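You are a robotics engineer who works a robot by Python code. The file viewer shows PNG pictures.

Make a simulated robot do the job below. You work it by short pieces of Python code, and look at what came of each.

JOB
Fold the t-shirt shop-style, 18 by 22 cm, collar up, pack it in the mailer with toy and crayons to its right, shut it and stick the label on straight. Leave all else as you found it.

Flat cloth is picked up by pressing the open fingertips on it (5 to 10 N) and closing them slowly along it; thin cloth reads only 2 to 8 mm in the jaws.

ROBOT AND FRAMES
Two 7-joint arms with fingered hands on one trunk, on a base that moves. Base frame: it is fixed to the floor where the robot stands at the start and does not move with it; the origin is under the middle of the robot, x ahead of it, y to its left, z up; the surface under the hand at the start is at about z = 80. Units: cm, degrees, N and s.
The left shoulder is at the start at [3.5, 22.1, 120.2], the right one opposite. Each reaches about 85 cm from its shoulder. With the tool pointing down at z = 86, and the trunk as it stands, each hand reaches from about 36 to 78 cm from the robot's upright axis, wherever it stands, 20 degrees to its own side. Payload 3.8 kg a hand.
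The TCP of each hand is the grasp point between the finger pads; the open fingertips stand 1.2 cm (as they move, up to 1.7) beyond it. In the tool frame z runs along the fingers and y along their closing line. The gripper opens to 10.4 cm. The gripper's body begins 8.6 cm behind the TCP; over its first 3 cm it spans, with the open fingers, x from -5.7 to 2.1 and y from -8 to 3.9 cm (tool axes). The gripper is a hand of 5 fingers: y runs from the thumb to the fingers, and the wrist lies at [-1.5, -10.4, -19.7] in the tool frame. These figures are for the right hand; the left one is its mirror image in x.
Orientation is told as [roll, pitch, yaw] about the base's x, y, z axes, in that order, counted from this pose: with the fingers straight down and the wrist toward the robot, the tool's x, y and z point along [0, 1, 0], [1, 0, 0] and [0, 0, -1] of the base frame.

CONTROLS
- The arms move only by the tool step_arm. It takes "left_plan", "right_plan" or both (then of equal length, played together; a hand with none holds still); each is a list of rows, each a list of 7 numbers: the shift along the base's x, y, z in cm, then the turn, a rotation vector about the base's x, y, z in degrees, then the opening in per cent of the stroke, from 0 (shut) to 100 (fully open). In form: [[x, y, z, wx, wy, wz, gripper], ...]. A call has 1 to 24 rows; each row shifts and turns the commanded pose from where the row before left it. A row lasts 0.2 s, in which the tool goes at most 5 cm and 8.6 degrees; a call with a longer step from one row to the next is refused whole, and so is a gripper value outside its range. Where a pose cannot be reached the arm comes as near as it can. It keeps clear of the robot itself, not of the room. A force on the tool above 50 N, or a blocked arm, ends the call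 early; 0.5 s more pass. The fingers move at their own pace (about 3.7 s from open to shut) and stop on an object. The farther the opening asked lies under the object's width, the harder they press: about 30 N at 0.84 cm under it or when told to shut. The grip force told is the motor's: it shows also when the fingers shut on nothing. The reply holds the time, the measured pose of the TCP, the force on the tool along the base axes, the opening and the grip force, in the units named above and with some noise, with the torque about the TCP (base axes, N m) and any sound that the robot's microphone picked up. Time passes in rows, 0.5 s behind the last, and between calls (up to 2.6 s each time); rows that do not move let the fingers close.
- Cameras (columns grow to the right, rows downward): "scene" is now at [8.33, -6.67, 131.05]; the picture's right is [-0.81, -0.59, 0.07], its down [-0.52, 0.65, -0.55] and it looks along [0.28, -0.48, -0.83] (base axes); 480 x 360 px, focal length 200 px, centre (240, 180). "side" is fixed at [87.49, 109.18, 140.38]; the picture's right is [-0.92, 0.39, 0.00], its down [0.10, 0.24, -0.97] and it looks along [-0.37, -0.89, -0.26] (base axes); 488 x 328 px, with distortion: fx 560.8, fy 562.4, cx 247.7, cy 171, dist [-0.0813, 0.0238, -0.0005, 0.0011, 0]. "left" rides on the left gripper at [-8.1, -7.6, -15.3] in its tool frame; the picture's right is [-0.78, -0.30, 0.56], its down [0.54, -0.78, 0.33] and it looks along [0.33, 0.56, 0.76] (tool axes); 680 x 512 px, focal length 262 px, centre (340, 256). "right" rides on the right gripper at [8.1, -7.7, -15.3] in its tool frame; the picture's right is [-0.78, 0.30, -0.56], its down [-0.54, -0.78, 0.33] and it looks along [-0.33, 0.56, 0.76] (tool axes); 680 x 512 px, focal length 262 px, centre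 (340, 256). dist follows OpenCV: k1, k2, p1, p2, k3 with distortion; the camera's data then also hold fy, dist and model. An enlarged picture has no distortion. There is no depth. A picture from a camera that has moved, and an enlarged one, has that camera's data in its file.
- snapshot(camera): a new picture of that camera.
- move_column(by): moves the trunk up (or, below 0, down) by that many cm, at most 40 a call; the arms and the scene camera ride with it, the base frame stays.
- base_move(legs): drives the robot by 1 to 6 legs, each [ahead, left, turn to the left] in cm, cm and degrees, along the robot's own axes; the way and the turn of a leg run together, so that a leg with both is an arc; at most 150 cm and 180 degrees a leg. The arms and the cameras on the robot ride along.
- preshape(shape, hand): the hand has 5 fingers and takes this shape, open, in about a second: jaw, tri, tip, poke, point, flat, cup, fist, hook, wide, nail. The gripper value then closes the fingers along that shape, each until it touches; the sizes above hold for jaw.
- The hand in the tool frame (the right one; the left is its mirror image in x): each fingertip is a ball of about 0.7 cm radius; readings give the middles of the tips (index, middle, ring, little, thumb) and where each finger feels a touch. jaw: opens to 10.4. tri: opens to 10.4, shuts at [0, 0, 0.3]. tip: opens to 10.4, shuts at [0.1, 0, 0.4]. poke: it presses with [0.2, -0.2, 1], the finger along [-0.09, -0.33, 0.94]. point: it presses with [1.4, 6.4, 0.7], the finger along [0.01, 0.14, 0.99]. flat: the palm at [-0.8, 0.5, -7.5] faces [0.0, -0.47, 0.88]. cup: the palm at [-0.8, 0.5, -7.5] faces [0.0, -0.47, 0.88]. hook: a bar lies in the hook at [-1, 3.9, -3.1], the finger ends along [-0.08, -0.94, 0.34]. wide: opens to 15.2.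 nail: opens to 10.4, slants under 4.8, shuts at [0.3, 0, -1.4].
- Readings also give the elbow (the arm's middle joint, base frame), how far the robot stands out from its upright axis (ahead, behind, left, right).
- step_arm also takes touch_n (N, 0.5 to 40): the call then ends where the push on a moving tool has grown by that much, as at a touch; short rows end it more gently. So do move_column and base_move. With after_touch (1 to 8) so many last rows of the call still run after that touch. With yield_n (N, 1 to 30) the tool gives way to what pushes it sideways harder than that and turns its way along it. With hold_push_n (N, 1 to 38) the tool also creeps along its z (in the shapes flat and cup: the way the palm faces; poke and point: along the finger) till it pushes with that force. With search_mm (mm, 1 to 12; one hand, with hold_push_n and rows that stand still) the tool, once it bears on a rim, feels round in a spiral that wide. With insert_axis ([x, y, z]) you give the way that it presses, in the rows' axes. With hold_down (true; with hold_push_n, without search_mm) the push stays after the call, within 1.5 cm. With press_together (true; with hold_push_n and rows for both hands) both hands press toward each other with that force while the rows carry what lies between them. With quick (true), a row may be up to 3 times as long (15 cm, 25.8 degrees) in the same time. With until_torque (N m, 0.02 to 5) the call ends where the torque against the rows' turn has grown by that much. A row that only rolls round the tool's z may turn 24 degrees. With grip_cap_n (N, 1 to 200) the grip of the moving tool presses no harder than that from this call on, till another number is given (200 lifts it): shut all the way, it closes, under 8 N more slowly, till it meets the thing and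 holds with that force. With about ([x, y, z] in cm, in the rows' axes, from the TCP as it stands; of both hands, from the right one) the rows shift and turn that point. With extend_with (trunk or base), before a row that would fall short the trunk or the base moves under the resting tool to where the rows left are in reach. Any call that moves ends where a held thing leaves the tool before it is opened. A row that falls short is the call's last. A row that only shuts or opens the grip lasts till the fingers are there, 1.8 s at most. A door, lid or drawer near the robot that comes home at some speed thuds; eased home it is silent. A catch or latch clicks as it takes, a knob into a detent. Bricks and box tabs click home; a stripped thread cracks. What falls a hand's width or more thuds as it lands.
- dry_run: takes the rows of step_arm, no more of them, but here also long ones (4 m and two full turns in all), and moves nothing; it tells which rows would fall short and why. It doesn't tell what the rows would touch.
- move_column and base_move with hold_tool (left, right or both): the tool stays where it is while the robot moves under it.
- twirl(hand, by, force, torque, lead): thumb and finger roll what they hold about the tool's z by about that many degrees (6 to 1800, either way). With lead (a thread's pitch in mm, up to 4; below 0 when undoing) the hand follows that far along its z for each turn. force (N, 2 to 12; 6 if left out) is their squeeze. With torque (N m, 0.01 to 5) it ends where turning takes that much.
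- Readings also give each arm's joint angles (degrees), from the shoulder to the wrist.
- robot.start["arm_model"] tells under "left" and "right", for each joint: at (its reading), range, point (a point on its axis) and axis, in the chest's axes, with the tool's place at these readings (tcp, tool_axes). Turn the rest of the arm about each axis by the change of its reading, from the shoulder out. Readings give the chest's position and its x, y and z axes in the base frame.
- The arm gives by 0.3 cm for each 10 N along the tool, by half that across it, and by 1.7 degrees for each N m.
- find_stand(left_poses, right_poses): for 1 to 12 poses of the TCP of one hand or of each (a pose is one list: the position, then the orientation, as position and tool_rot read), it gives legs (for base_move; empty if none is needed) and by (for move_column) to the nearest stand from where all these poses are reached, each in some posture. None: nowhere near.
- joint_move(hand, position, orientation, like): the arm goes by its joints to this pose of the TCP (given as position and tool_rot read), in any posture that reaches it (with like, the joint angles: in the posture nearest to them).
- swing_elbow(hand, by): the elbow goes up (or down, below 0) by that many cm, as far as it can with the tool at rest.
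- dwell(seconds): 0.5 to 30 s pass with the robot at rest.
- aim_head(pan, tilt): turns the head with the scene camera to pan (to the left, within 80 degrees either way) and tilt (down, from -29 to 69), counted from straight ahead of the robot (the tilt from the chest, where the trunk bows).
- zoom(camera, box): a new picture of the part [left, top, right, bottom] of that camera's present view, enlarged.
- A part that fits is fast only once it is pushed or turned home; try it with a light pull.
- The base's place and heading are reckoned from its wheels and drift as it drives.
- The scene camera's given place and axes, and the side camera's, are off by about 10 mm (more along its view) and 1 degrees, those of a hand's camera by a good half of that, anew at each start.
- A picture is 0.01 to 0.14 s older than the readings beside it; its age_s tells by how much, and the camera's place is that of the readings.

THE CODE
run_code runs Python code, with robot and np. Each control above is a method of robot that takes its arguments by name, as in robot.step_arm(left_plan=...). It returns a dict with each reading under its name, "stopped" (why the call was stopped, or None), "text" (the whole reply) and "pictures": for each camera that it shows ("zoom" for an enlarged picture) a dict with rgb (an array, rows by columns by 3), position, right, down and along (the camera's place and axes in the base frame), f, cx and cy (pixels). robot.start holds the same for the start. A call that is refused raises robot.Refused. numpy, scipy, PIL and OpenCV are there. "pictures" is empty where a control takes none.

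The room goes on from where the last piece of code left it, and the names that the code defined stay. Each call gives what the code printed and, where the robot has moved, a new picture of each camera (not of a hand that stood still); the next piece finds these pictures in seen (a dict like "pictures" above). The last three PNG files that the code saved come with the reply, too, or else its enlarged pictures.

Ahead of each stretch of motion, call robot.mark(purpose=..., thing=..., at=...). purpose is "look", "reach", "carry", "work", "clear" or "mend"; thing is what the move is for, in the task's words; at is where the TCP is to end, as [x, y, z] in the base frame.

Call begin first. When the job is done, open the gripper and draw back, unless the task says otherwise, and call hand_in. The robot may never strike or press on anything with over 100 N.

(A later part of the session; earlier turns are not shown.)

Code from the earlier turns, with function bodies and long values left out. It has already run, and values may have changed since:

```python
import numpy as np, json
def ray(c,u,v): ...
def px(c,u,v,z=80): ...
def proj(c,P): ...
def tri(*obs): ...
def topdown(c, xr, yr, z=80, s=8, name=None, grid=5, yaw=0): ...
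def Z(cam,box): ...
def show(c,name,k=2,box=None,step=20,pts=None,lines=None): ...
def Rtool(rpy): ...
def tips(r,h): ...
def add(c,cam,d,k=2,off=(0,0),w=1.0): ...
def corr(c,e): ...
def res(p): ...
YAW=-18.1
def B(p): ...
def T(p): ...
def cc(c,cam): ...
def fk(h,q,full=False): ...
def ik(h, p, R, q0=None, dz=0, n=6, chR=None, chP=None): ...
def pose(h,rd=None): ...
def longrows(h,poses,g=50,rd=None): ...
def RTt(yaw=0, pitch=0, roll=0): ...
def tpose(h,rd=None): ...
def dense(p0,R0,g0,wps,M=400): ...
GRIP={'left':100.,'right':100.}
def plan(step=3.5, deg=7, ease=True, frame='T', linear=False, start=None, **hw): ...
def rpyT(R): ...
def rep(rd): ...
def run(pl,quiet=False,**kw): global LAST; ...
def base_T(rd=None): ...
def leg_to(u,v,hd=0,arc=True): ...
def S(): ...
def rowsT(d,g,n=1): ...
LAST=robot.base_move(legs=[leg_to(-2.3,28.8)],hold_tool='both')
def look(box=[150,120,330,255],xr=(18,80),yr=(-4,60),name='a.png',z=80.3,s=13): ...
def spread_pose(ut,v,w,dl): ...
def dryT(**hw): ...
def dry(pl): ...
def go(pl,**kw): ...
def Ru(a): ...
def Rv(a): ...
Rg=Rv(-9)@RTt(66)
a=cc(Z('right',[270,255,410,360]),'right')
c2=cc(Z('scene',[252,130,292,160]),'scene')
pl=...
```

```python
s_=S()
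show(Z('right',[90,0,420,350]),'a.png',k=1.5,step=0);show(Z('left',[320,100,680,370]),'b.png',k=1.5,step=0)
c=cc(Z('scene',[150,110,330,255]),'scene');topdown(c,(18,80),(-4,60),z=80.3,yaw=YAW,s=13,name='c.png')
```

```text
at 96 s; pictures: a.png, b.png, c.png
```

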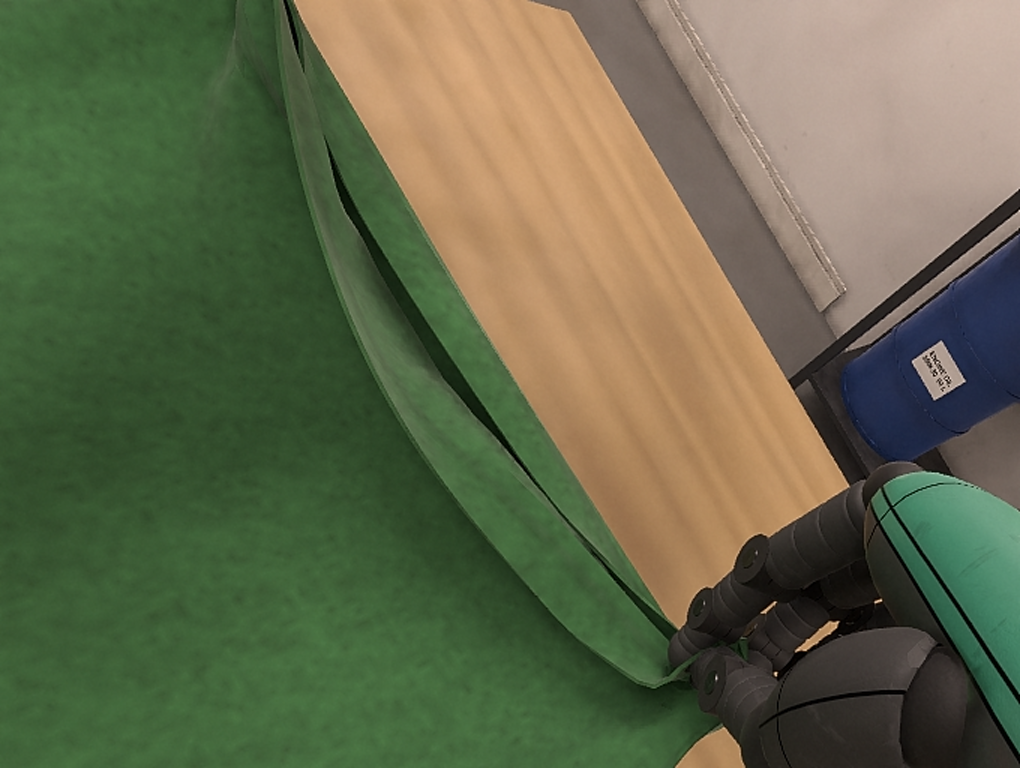

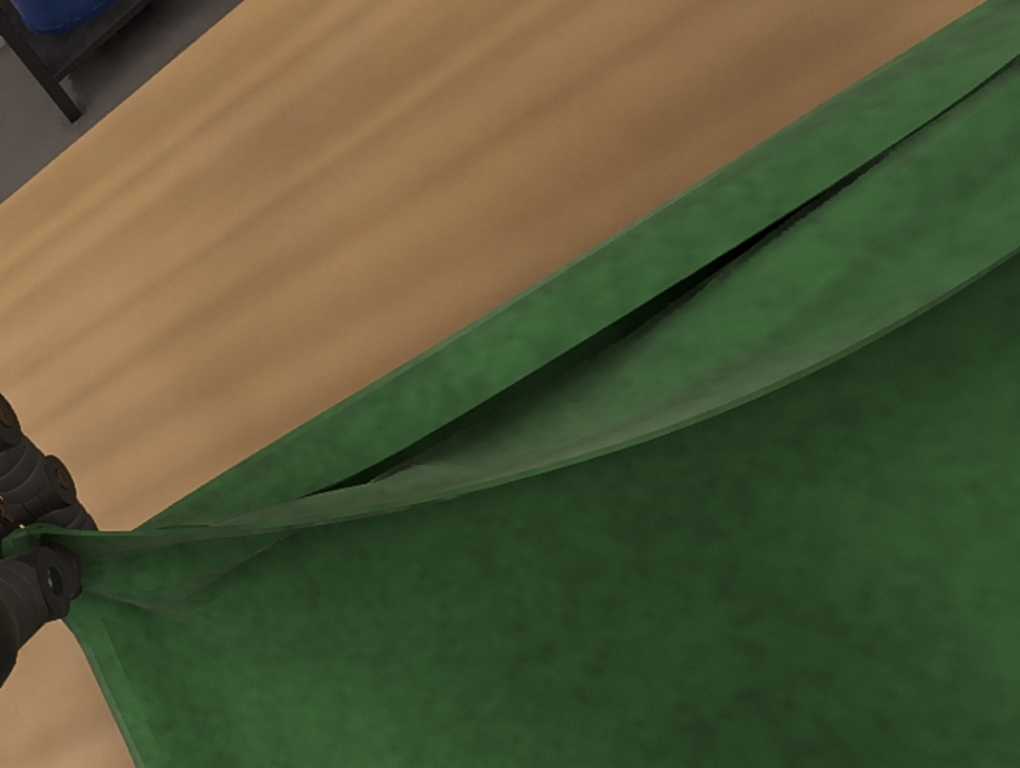

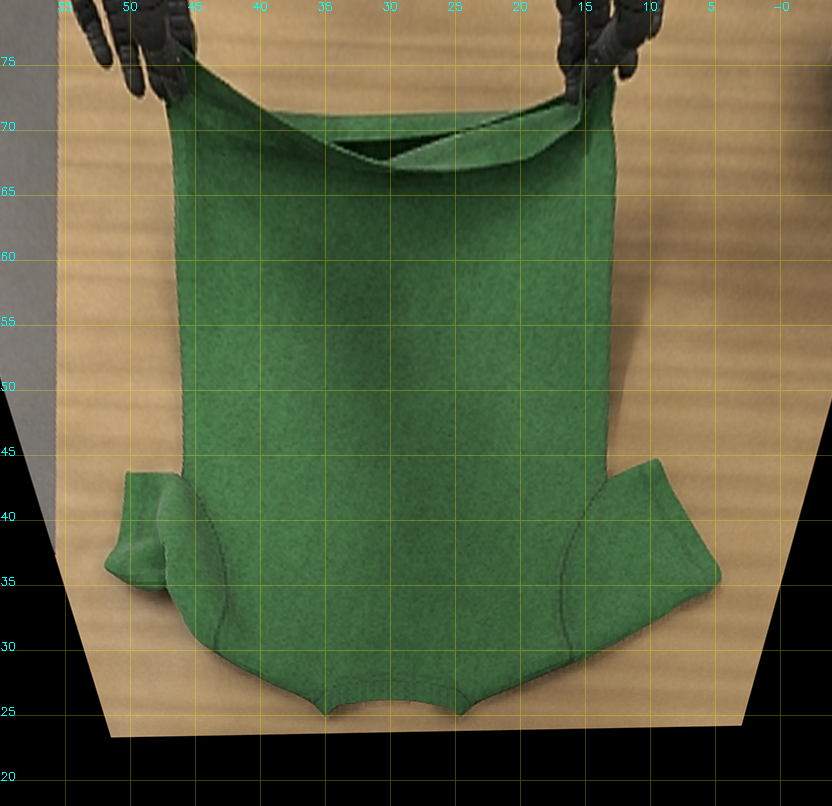

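```python
robot.mark(purpose='mend',thing='t-shirt hem (lay it flat)',at=B([67.5,15.5,81.6]).tolist())
pl=plan(left=[([66.6,44.4,84.3],RTt(0,0),0),([67.8,44.5,81.7],RTt(0,0),0)],right=[([66.3,15.8,84.3],RTt(20),0),([67.6,15.5,81.6],RTt(12),0)],step=1.2,deg=5)
go(pl)
robot.mark(purpose='clear',thing='t-shirt hem',at=B([66,15,87]).tolist())
rw=rowsT([0.25,0,0],8)+rowsT([0.25,0,0],16)+rowsT([0.3,0,0],24)+rowsT([0.3,-.2,0.2],30)+rowsT([0.2,-.3,1.2],34)+rowsT([-.6,0,2.2],36)+rowsT([-1.5,0,2],36)
go(dict(right_plan=rw))
c=look(box=[150,115,335,260])
```

```text
7 rows: every row is in reach
  left T [67.84 44.44 81.64] rpy [ 0.1 -0.1  0.3] F [-0.82 -0.06  0.  ] w 0.09 gf 30.2
  right T [67.57 15.5  81.65] rpy [-0.   0.3 12.1] F [0.07 0.44 0.  ] w 0.01 gf 29.8
  t 97.3 stopped None ["left joints allow a turn about the tool's z of: [30.0, -40.0]", "right joints allow a turn about the tool's z of: [50.0, -10.0]"]
7 rows: every row is in reach
  left T [67.79 44.43 81.7 ] rpy [ 0.1 -0.2  0.3] F [-0.35  0.1  -0.2 ] w 0.09 gf 30.2
  right T [66.76 14.89 87.31] rpy [-0.1  0.1 12. ] F [ 0.06  0.13 -0.5 ] w 3.56 gf 0.1
  t 99.8 stopped None ["right joints allow a turn about the tool's z of: [60.0, -40.0]"]
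at 100 s; pictures: scene, right, left, side, raw.png, a.png
```

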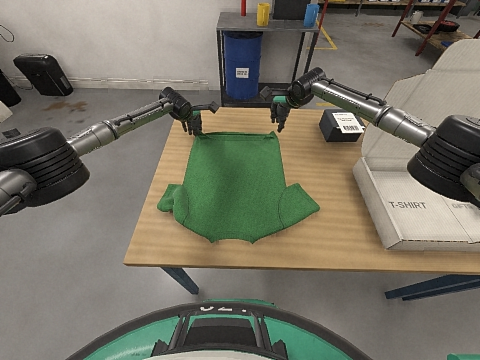

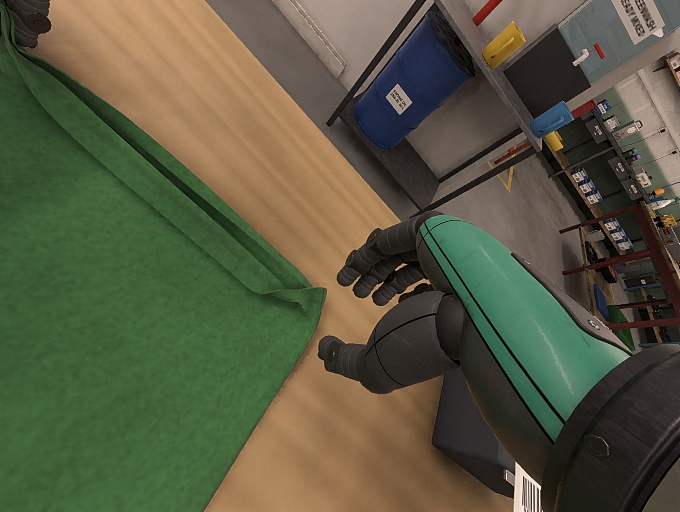

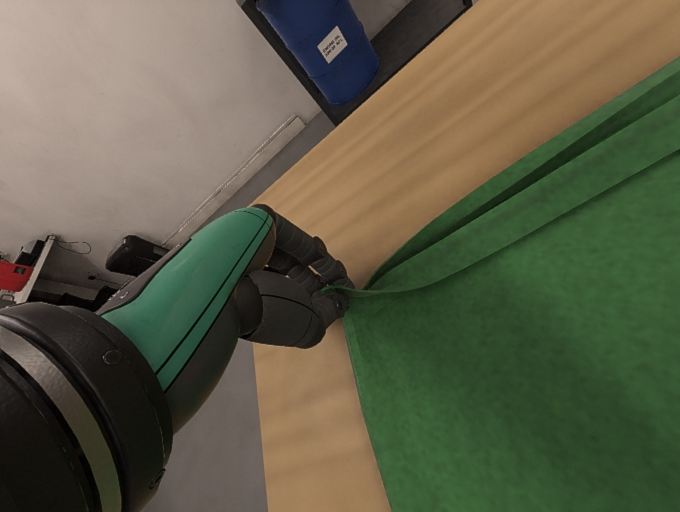

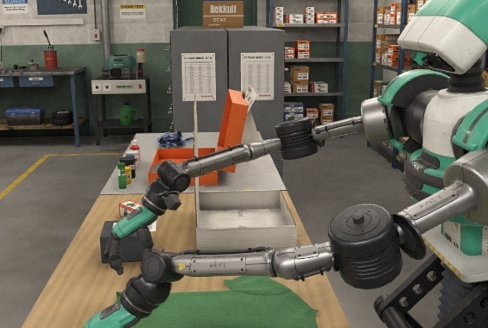

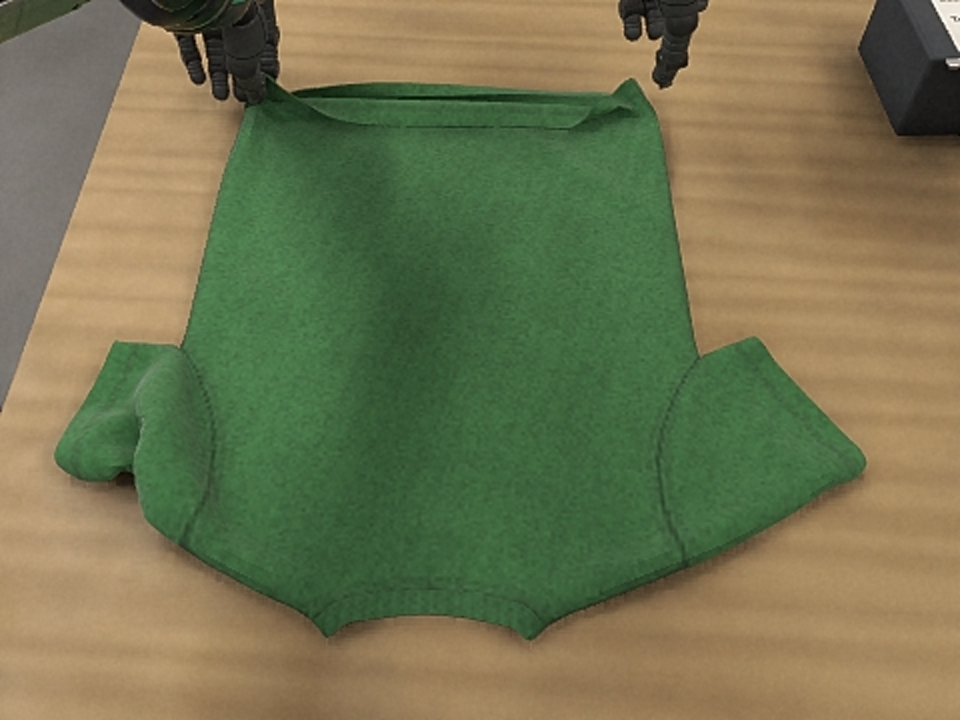

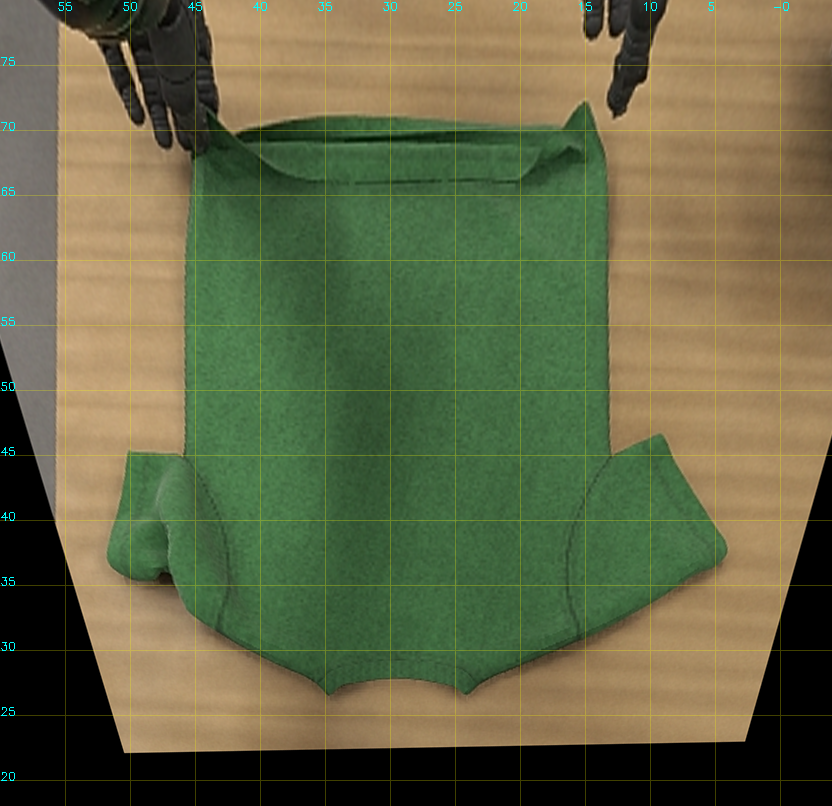

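```python
c2=cc(Z('scene',[148,175,208,220]),'scene');show(c2,'a.png');topdown(c2,(28,52),(36,58),z=80.4,yaw=YAW,s=32,grid=2,name='b.png')
Rs=RTt(80)
print(dryT(right=[([55,28,90],RTt(55)),([43,46,86],Rs),([41,50.5,81],Rs)]))
W=dict(right=[([55,28,90],RTt(55)),([43,46,86],Rs),([41,50.5,81],Rs),([41,45,88],Ru(10)@Rs),([41,38.4,92],Ru(20)@Rs),([41,31,88],Ru(32)@Rs),([41,27,83.7],Ru(40)@Rs)],
 left=[([67.8,44.4,81.7],RTt(0))]*3+[([67.8,42,85],Ru(6)@RTt(0,-3)),([67.8,39,86.5],Ru(14)@RTt(0,-6)),([67.8,36,85],Ru(22)@RTt(0,-10)),([67.8,34.5,82.7],Ru(30)@RTt(0,-12))])
print(dryT(**W))
```

```text
every row is in reach
every row is in reach
at 100 s; pictures: scene, side, a.png, b.png
```

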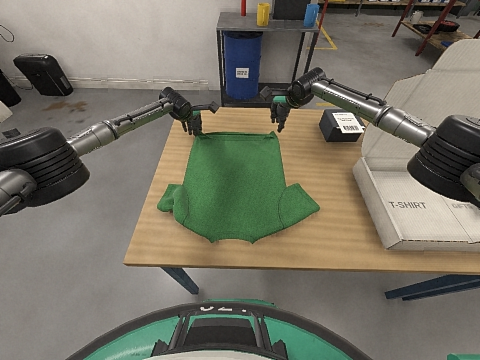

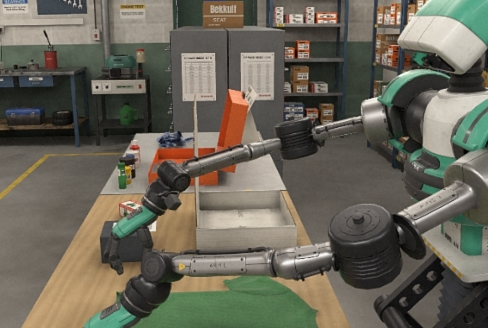

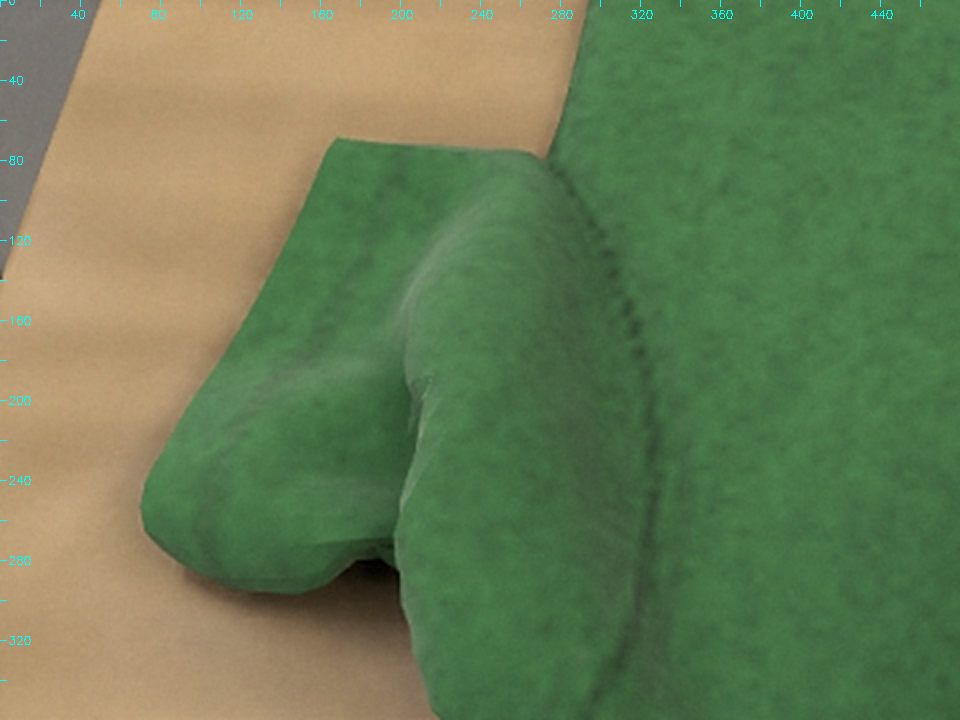

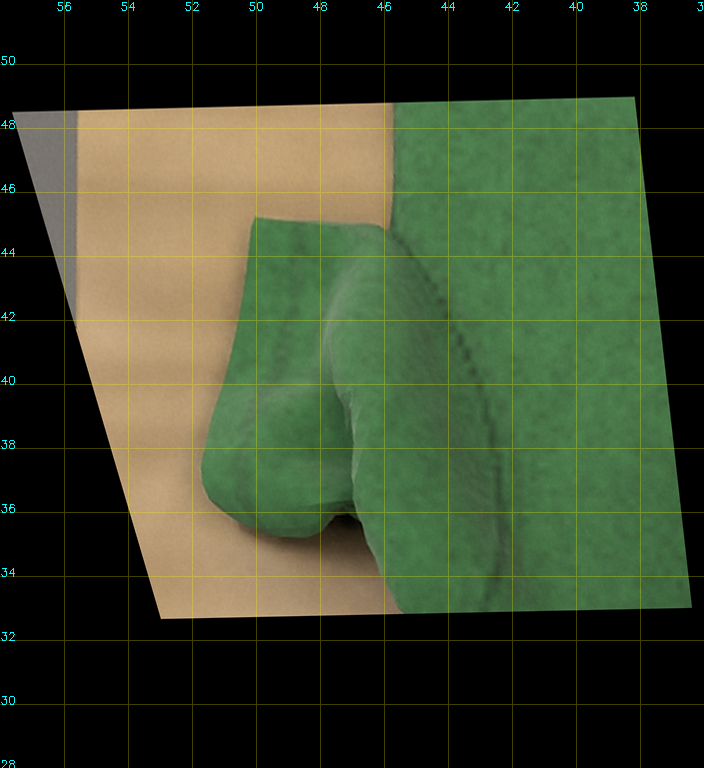

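```python
robot.mark(purpose='reach',thing='t-shirt left sleeve',at=B([39,50,81]).tolist())
Rs=RTt(84)
go(plan(right=[([54,26,90],RTt(50),40),([42,44,87.5],Rs,42),([39,50,84.3],Rs,42)],step=3))
s_=S();a=cc(Z('right',[240,230,440,380]),'right');show(a,'a.png',k=1.5)
c3=cc(Z('scene',[148,175,208,220]),'scene');show(c3,'b.png')
```

```text
17 rows: every row is in reach
  left T [67.82 44.46 81.66] rpy [ 0.1 -0.2  0.3] F [-0.38 -0.12 -0.1 ] w 0.09 gf 30.6
  right T [39.03 50.14 84.26] rpy [ 0.5  0.1 84. ] F [ 0.16  0.16 -0.4 ] w 4.2 gf 0.1
  t 103.6 stopped None ["right joints allow a turn about the tool's z of: [80.0, -40.0]"]
at 104 s; pictures: scene, right, side, a.png, b.png
```

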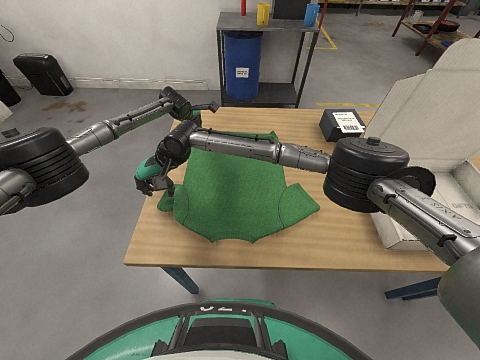

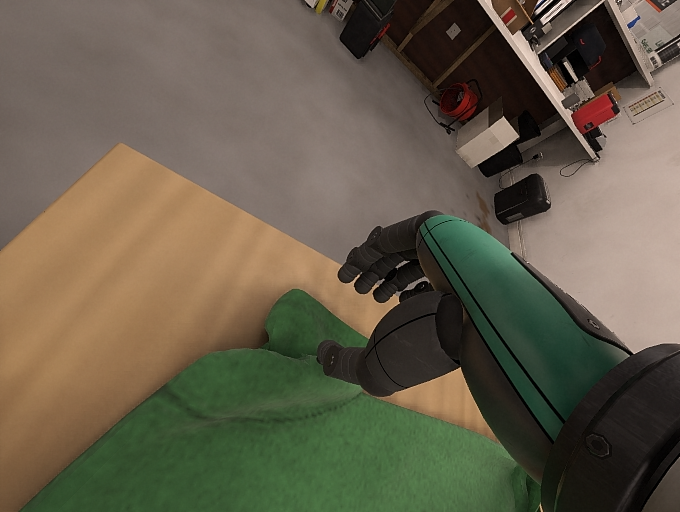

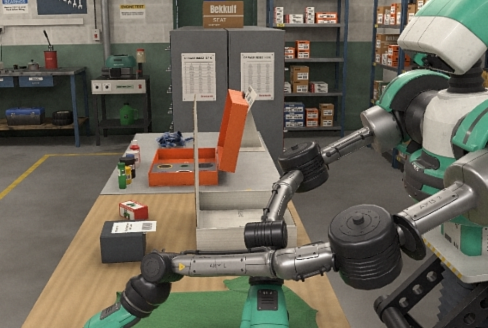

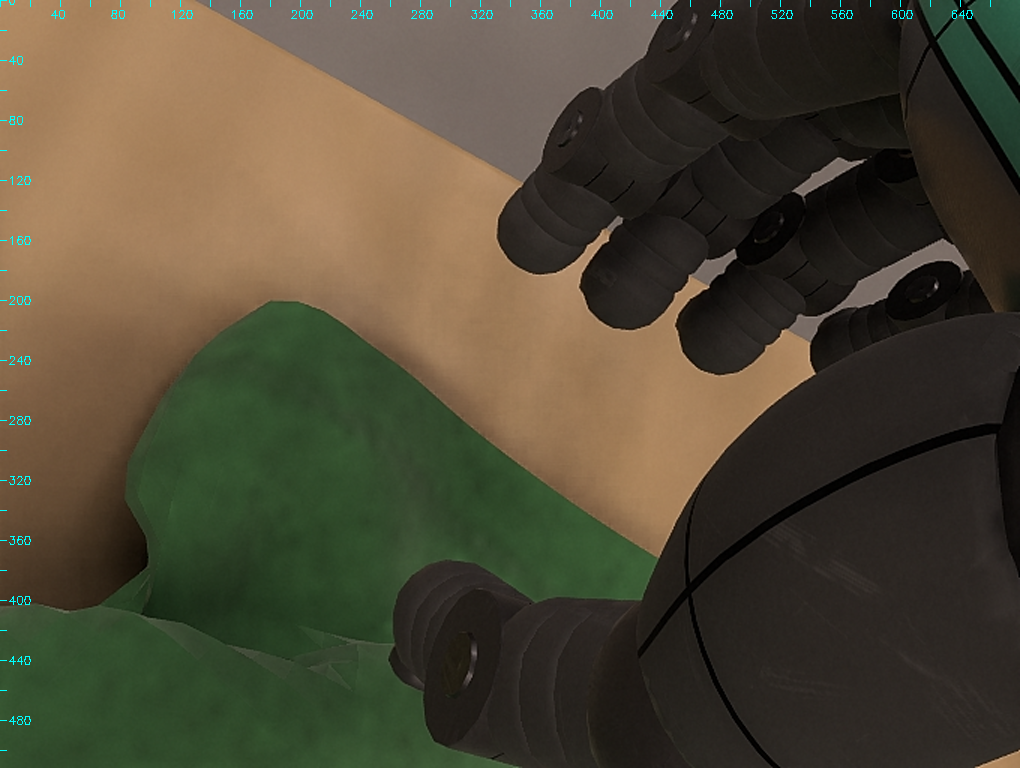

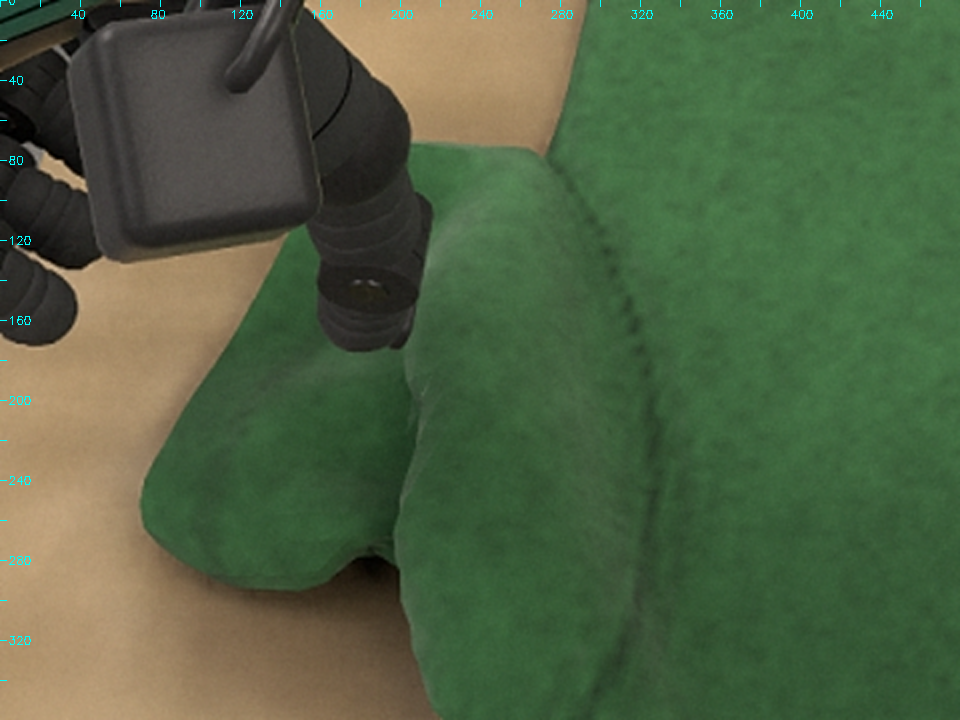

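```python
def pinch(hs,g0,n=9,push=6,shift=None,pre=3):
    pl={}
    for h in hs:
        g=g0[h] if isinstance(g0,dict) else g0
        d=np.zeros(3) if not shift or h not in shift else B(np.array(shift[h])/n)
        pl[h+'_plan']=[[0,0,0,0,0,0,float(g)]]*pre+[list(map(float,np.r_[d,0,0,0,x])) for x in np.linspace(g,0,n+1)[1:]]+[[0,0,0,0,0,0,0]]
    r_=run(pl,hold_push_n=push)
    for h in hs: print(h,LAST[h+'_fingertips'])
    return r_
robot.mark(purpose='reach',thing='t-shirt left sleeve',at=B([38.5,49.7,81]).tolist())
go(plan(right=[([38.5,49.75,82.6],Rs,33),([38.5,49.7,81.25],Rs,33)],step=1))
robot.mark(purpose='work',thing='t-shirt left sleeve (pinch)',at=B([38.5,49.5,81]).tolist())
pinch(['right'],33,shift={'right':[0,-.4,0]})
a=cc(Z('right',[250,240,430,375]),'right');show(a,'a.png',k=1.5)
c3=cc(Z('scene',[148,175,208,220]),'scene');show(c3,'b.png')
```

```text
5 rows: every row is in reach
  left T [67.81 44.44 81.66] rpy [ 0.1 -0.2  0.3] F [-0.48 -0.16 -0.2 ] w 0.09 gf 29.9
  right T [38.54 49.68 81.24] rpy [-0.1 -0.1 84.1] F [ 0.    0.32 -0.4 ] w 3.59 gf 0.1
  t 105.1 stopped None ["right joints allow a turn about the tool's z of: [100.0, -50.0]"]
  left T [67.77 44.42 81.69] rpy [ 0.1 -0.2  0.3] F [-0.41 -0.03 -0.1 ] w 0.09 gf 30.2
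  right T [38.51 49.36 80.86] rpy [-0.1 -0.3 84.1] F [ 0.54 -0.03  5.5 ] w 0.37 gf 29.8
  t 110.4 stopped None ['right_touch: [[1.09, 0.63, 1.05], [-0.65, 0.7, 1.02], -, -, -]', "right joints allow a turn about the tool's z of: [100.0, -50.0]"]
right [[1.31, 0.34, 0.24], [-1.25, 1.05, 0.35], [-2.73, 0.42, 0.12], [-4.31, 0.55, -1.18], [0.07, 0.52, -0.28]]
at 111 s; pictures: scene, right, side, a.png, b.png
```

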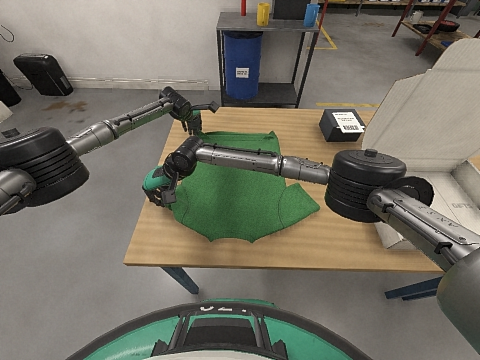

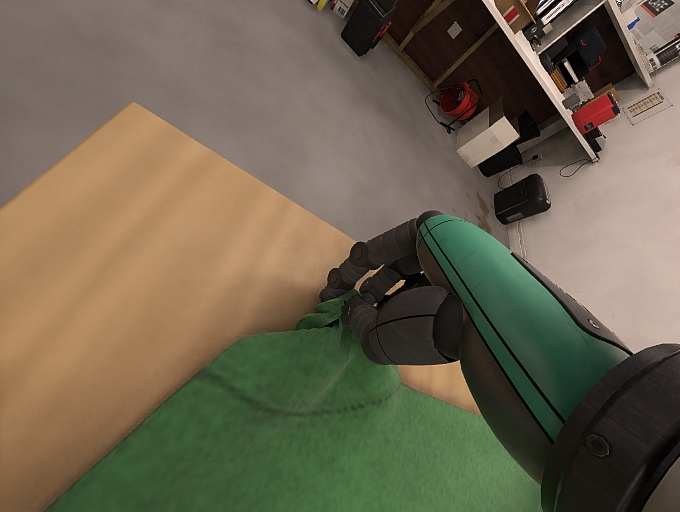

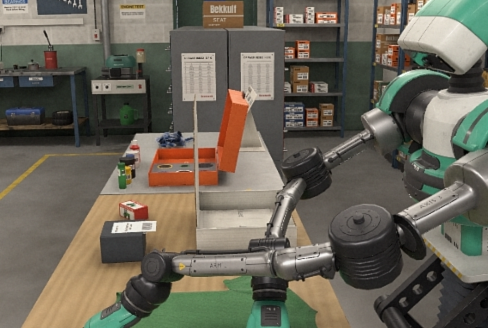

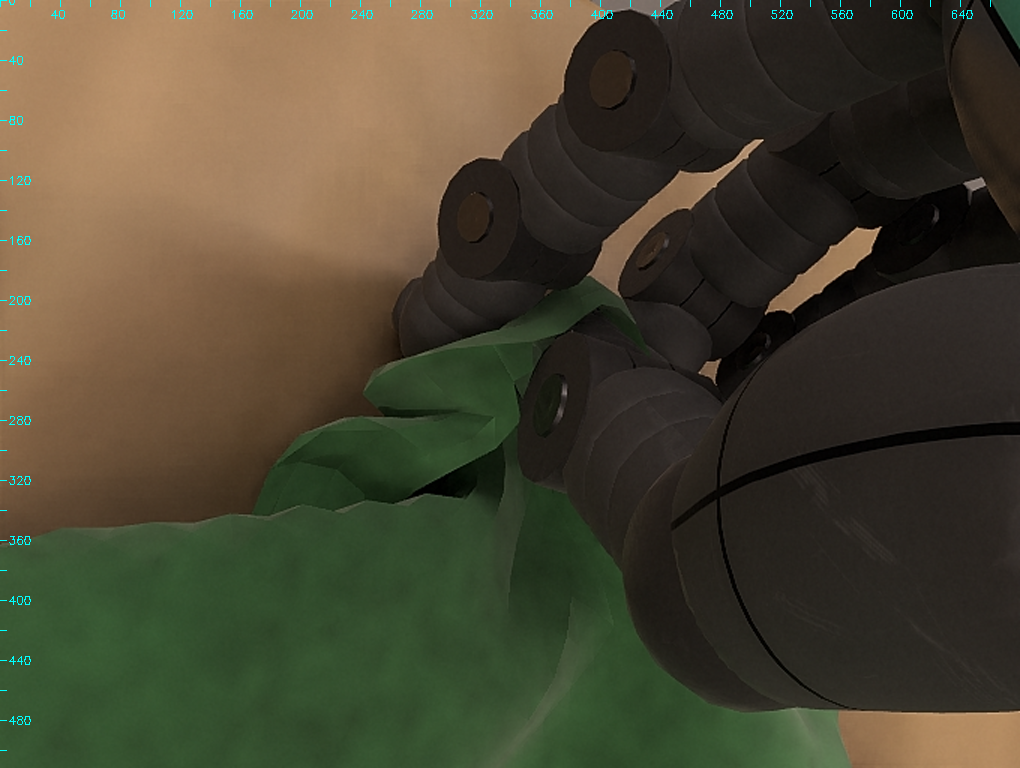

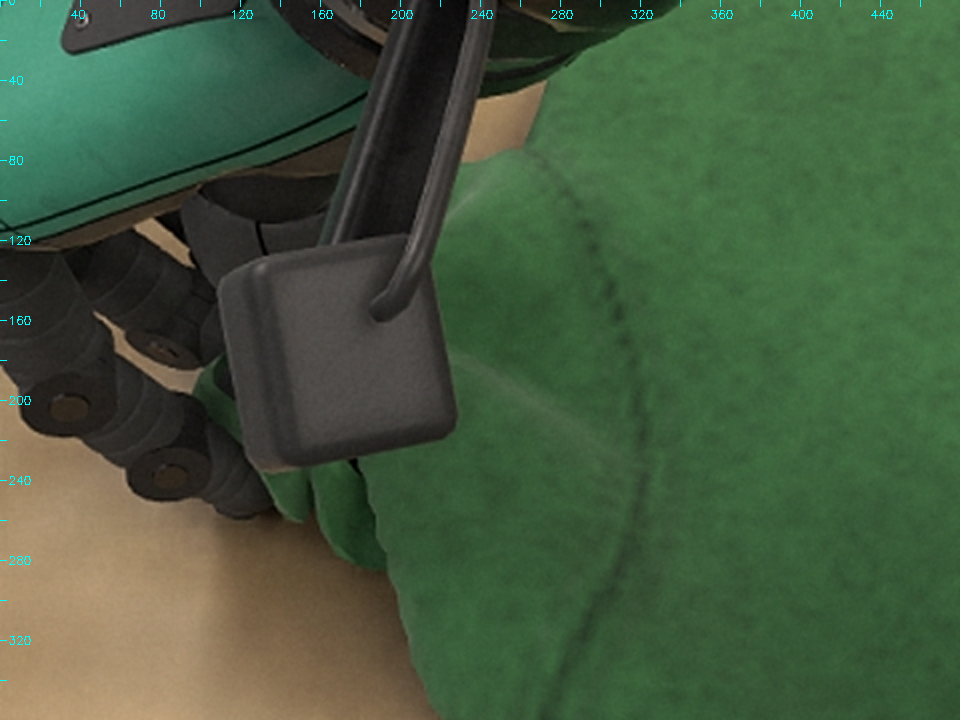

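```python
robot.mark(purpose='work',thing='t-shirt (fold left side in)',at=B([39.3,38.5,91.5]).tolist())
GRIP['right']=0
W=dict(right=[([38.6,48.8,83.8],Ru(3)@Rs,0),([39,45,88.5],Ru(10)@Rs,0),([39.3,38.5,91.5],Ru(20)@Rs,0)],
 left=[([67.7,43.9,83.2],Ru(2)@RTt(0,-1),0),([67.6,42,85.3],Ru(7)@RTt(0,-3),0),([67.5,39,86.6],Ru(14)@RTt(0,-6),0)])
go(plan(**W,step=1.6))
c=look(box=[150,115,335,260])
```

```text
12 rows: every row is in reach
  left T [67.57 39.02 86.58] rpy [13.9 -5.5 -1.3] F [-0.51 -0.06  0.2 ] w 0.09 gf 30.1
  right T [39.29 38.47 91.22] rpy [  1.9 -19.5  83.4] F [ 0.22  0.28 -0.3 ] w 0.03 gf 30.6
  t 113.5 stopped None ["left joints allow a turn about the tool's z of: [50.0, -40.0]", "right joints allow a turn about the tool's z of: [180.0, -90.0]"]
at 114 s; pictures: scene, right, left, side, raw.png, a.png
```

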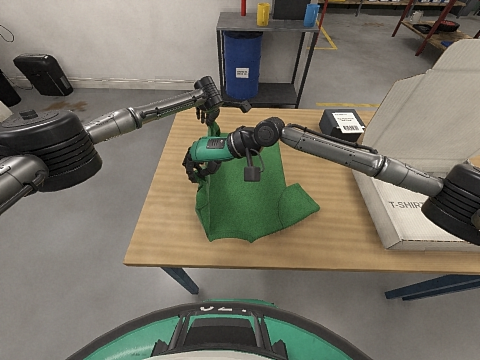

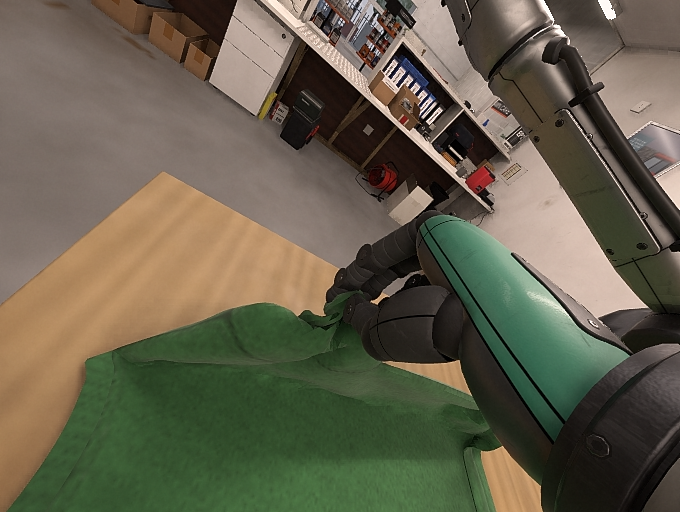

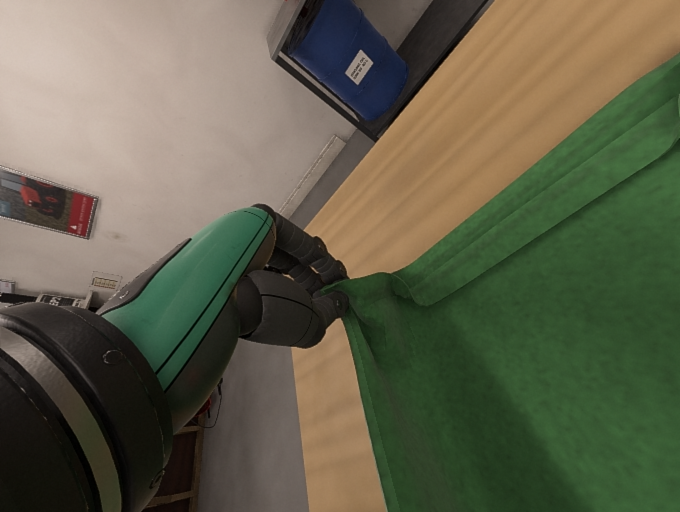

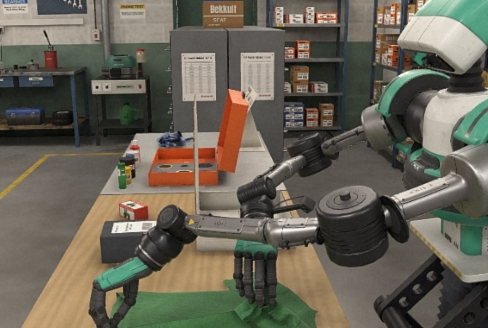

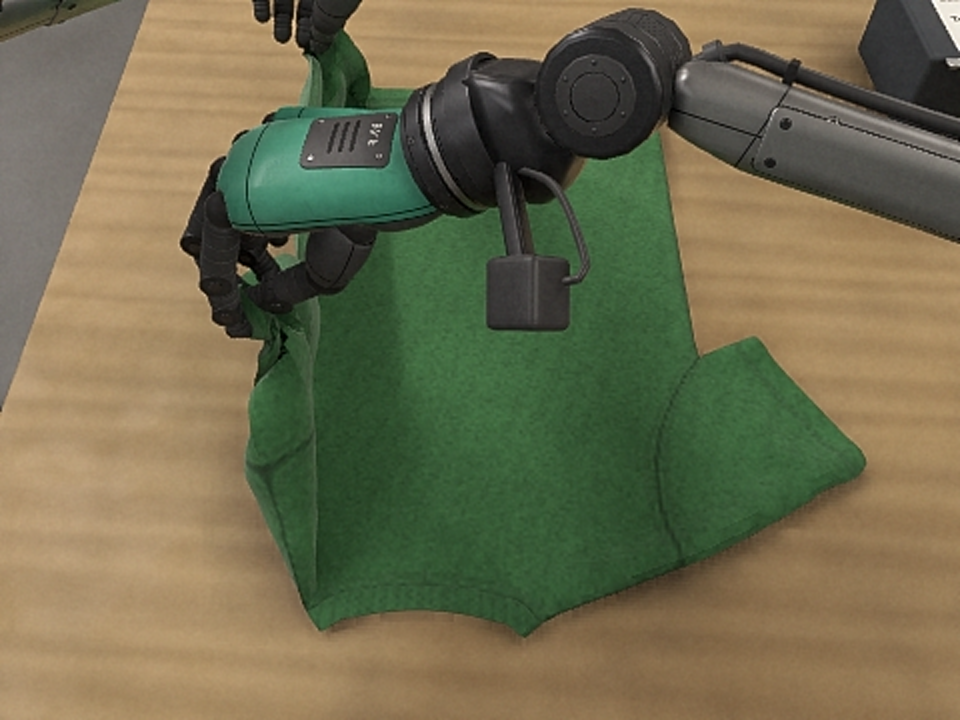

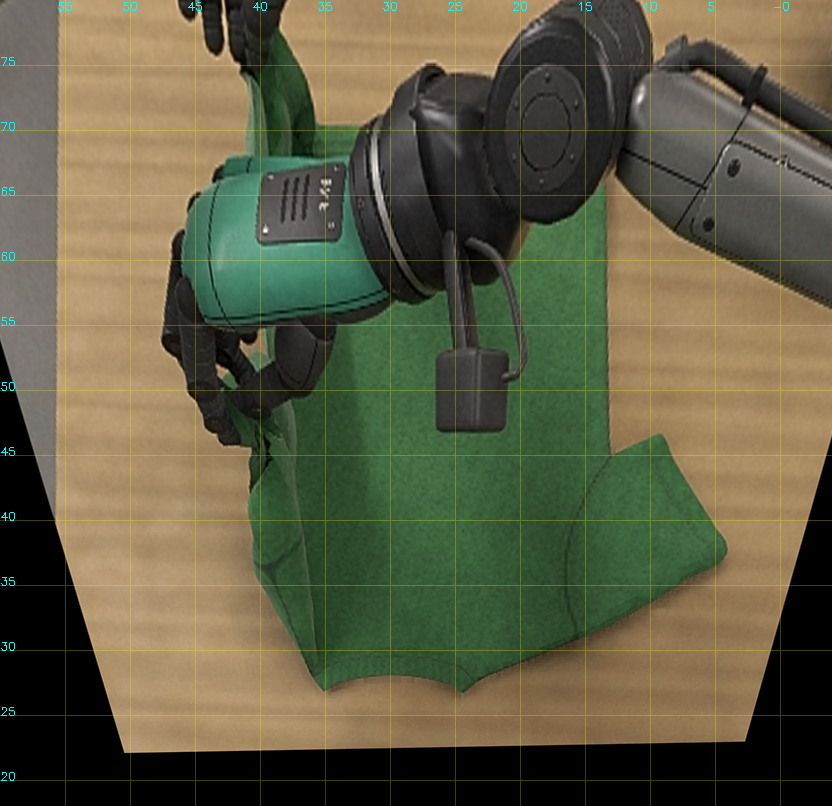

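```python
s_=S();a=cc(Z('right',[70,230,420,492]),'right');show(a,'a.png',k=1.5)
c3=cc(Z('scene',[170,160,250,245]),'scene');show(c3,'b.png')
sd=cc(Z('side',[110,255,320,328]),'side');show(sd,'c.png')
```

```text
at 114 s; pictures: a.png, b.png, c.png
```

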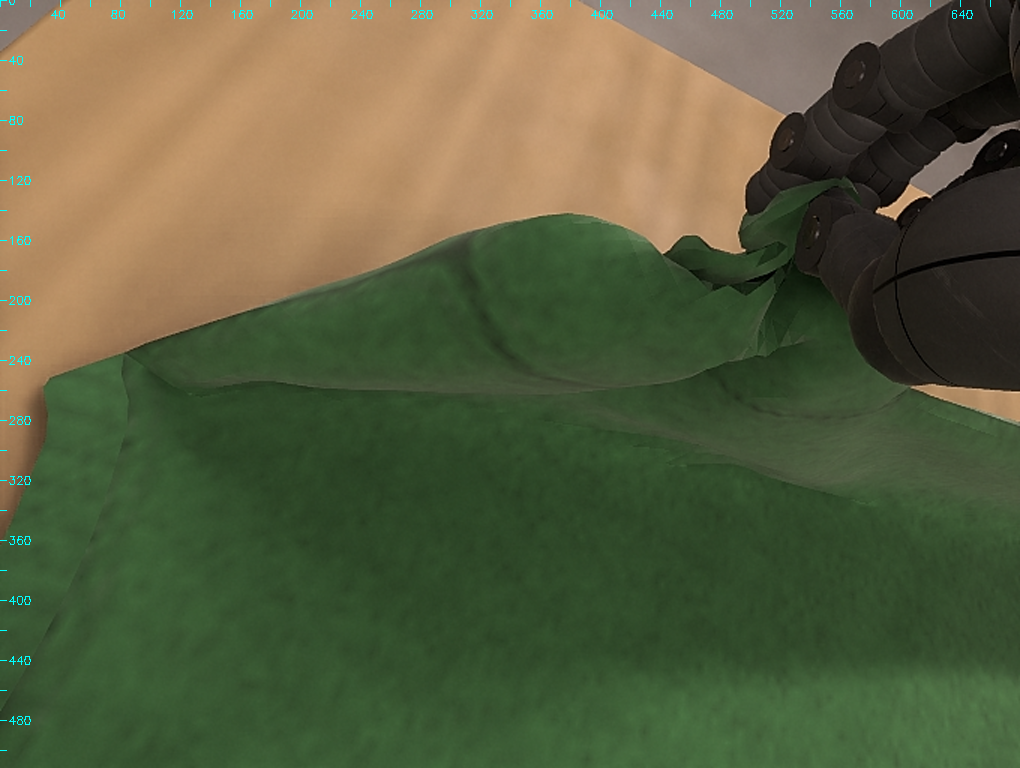

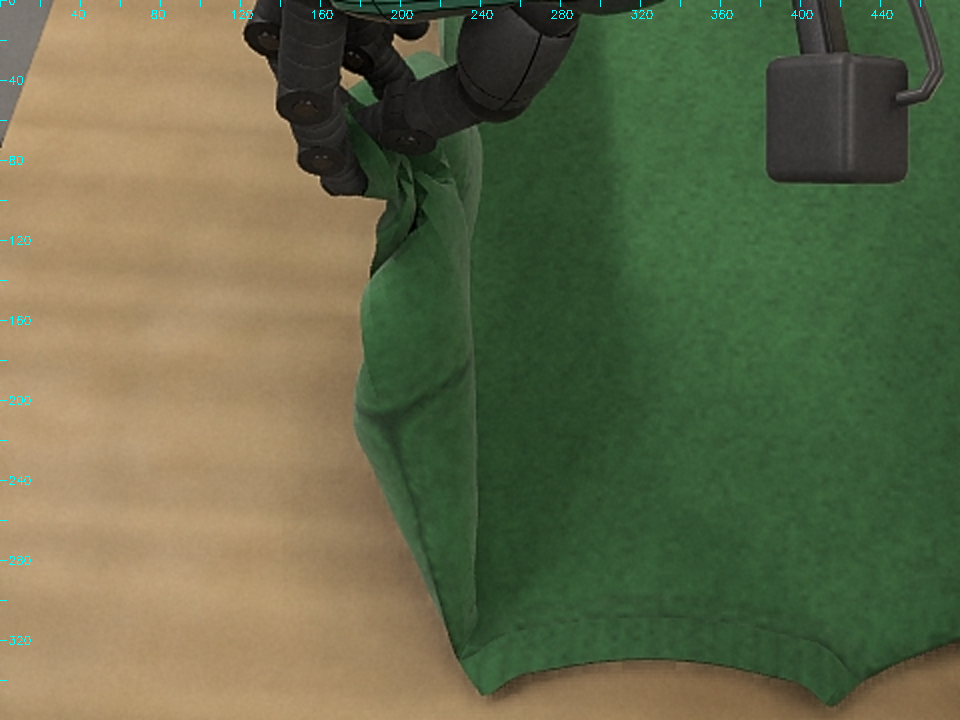

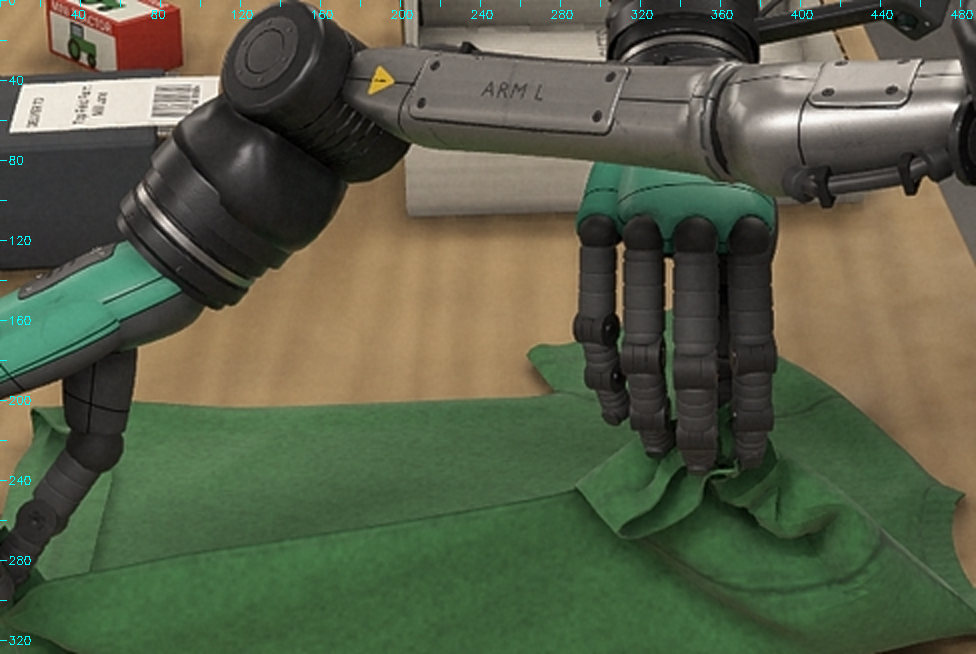

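```python
robot.mark(purpose='work',thing='t-shirt (fold left side in)',at=B([39,31,83.7]).tolist())
W=dict(right=[([39.2,35.3,88],Ru(29)@Rs,0),([39,32.5,85.2],Ru(36)@Rs,0),([39,31,83.8],Ru(40)@Rs,0)],
 left=[([67.5,37.3,85.3],Ru(21)@RTt(0,-9),0),([67.5,35.6,83.8],Ru(27)@RTt(0,-11),0),([67.5,34.6,82.8],Ru(30)@RTt(0,-12),0)])
go(plan(**W,step=1.4))
c=look(box=[150,115,335,260])
```

```text
9 rows: every row is in reach
  left T [67.46 34.55 82.79] rpy [ 30.9 -10.4  -6.4] F [-0.79  0.16  0.3 ] w 0.09 gf 30.2
  right T [39.07 30.98 83.78] rpy [  4.9 -40.1  82.5] F [ 0.1   0.03 -0.1 ] w 0.02 gf 30.1
  t 116.0 stopped None ["left joints allow a turn about the tool's z of: [50.0, -10.0]", "right joints allow a turn about the tool's z of: [40.0, -90.0]"]
at 116 s; pictures: scene, right, left, side, raw.png, a.png
```

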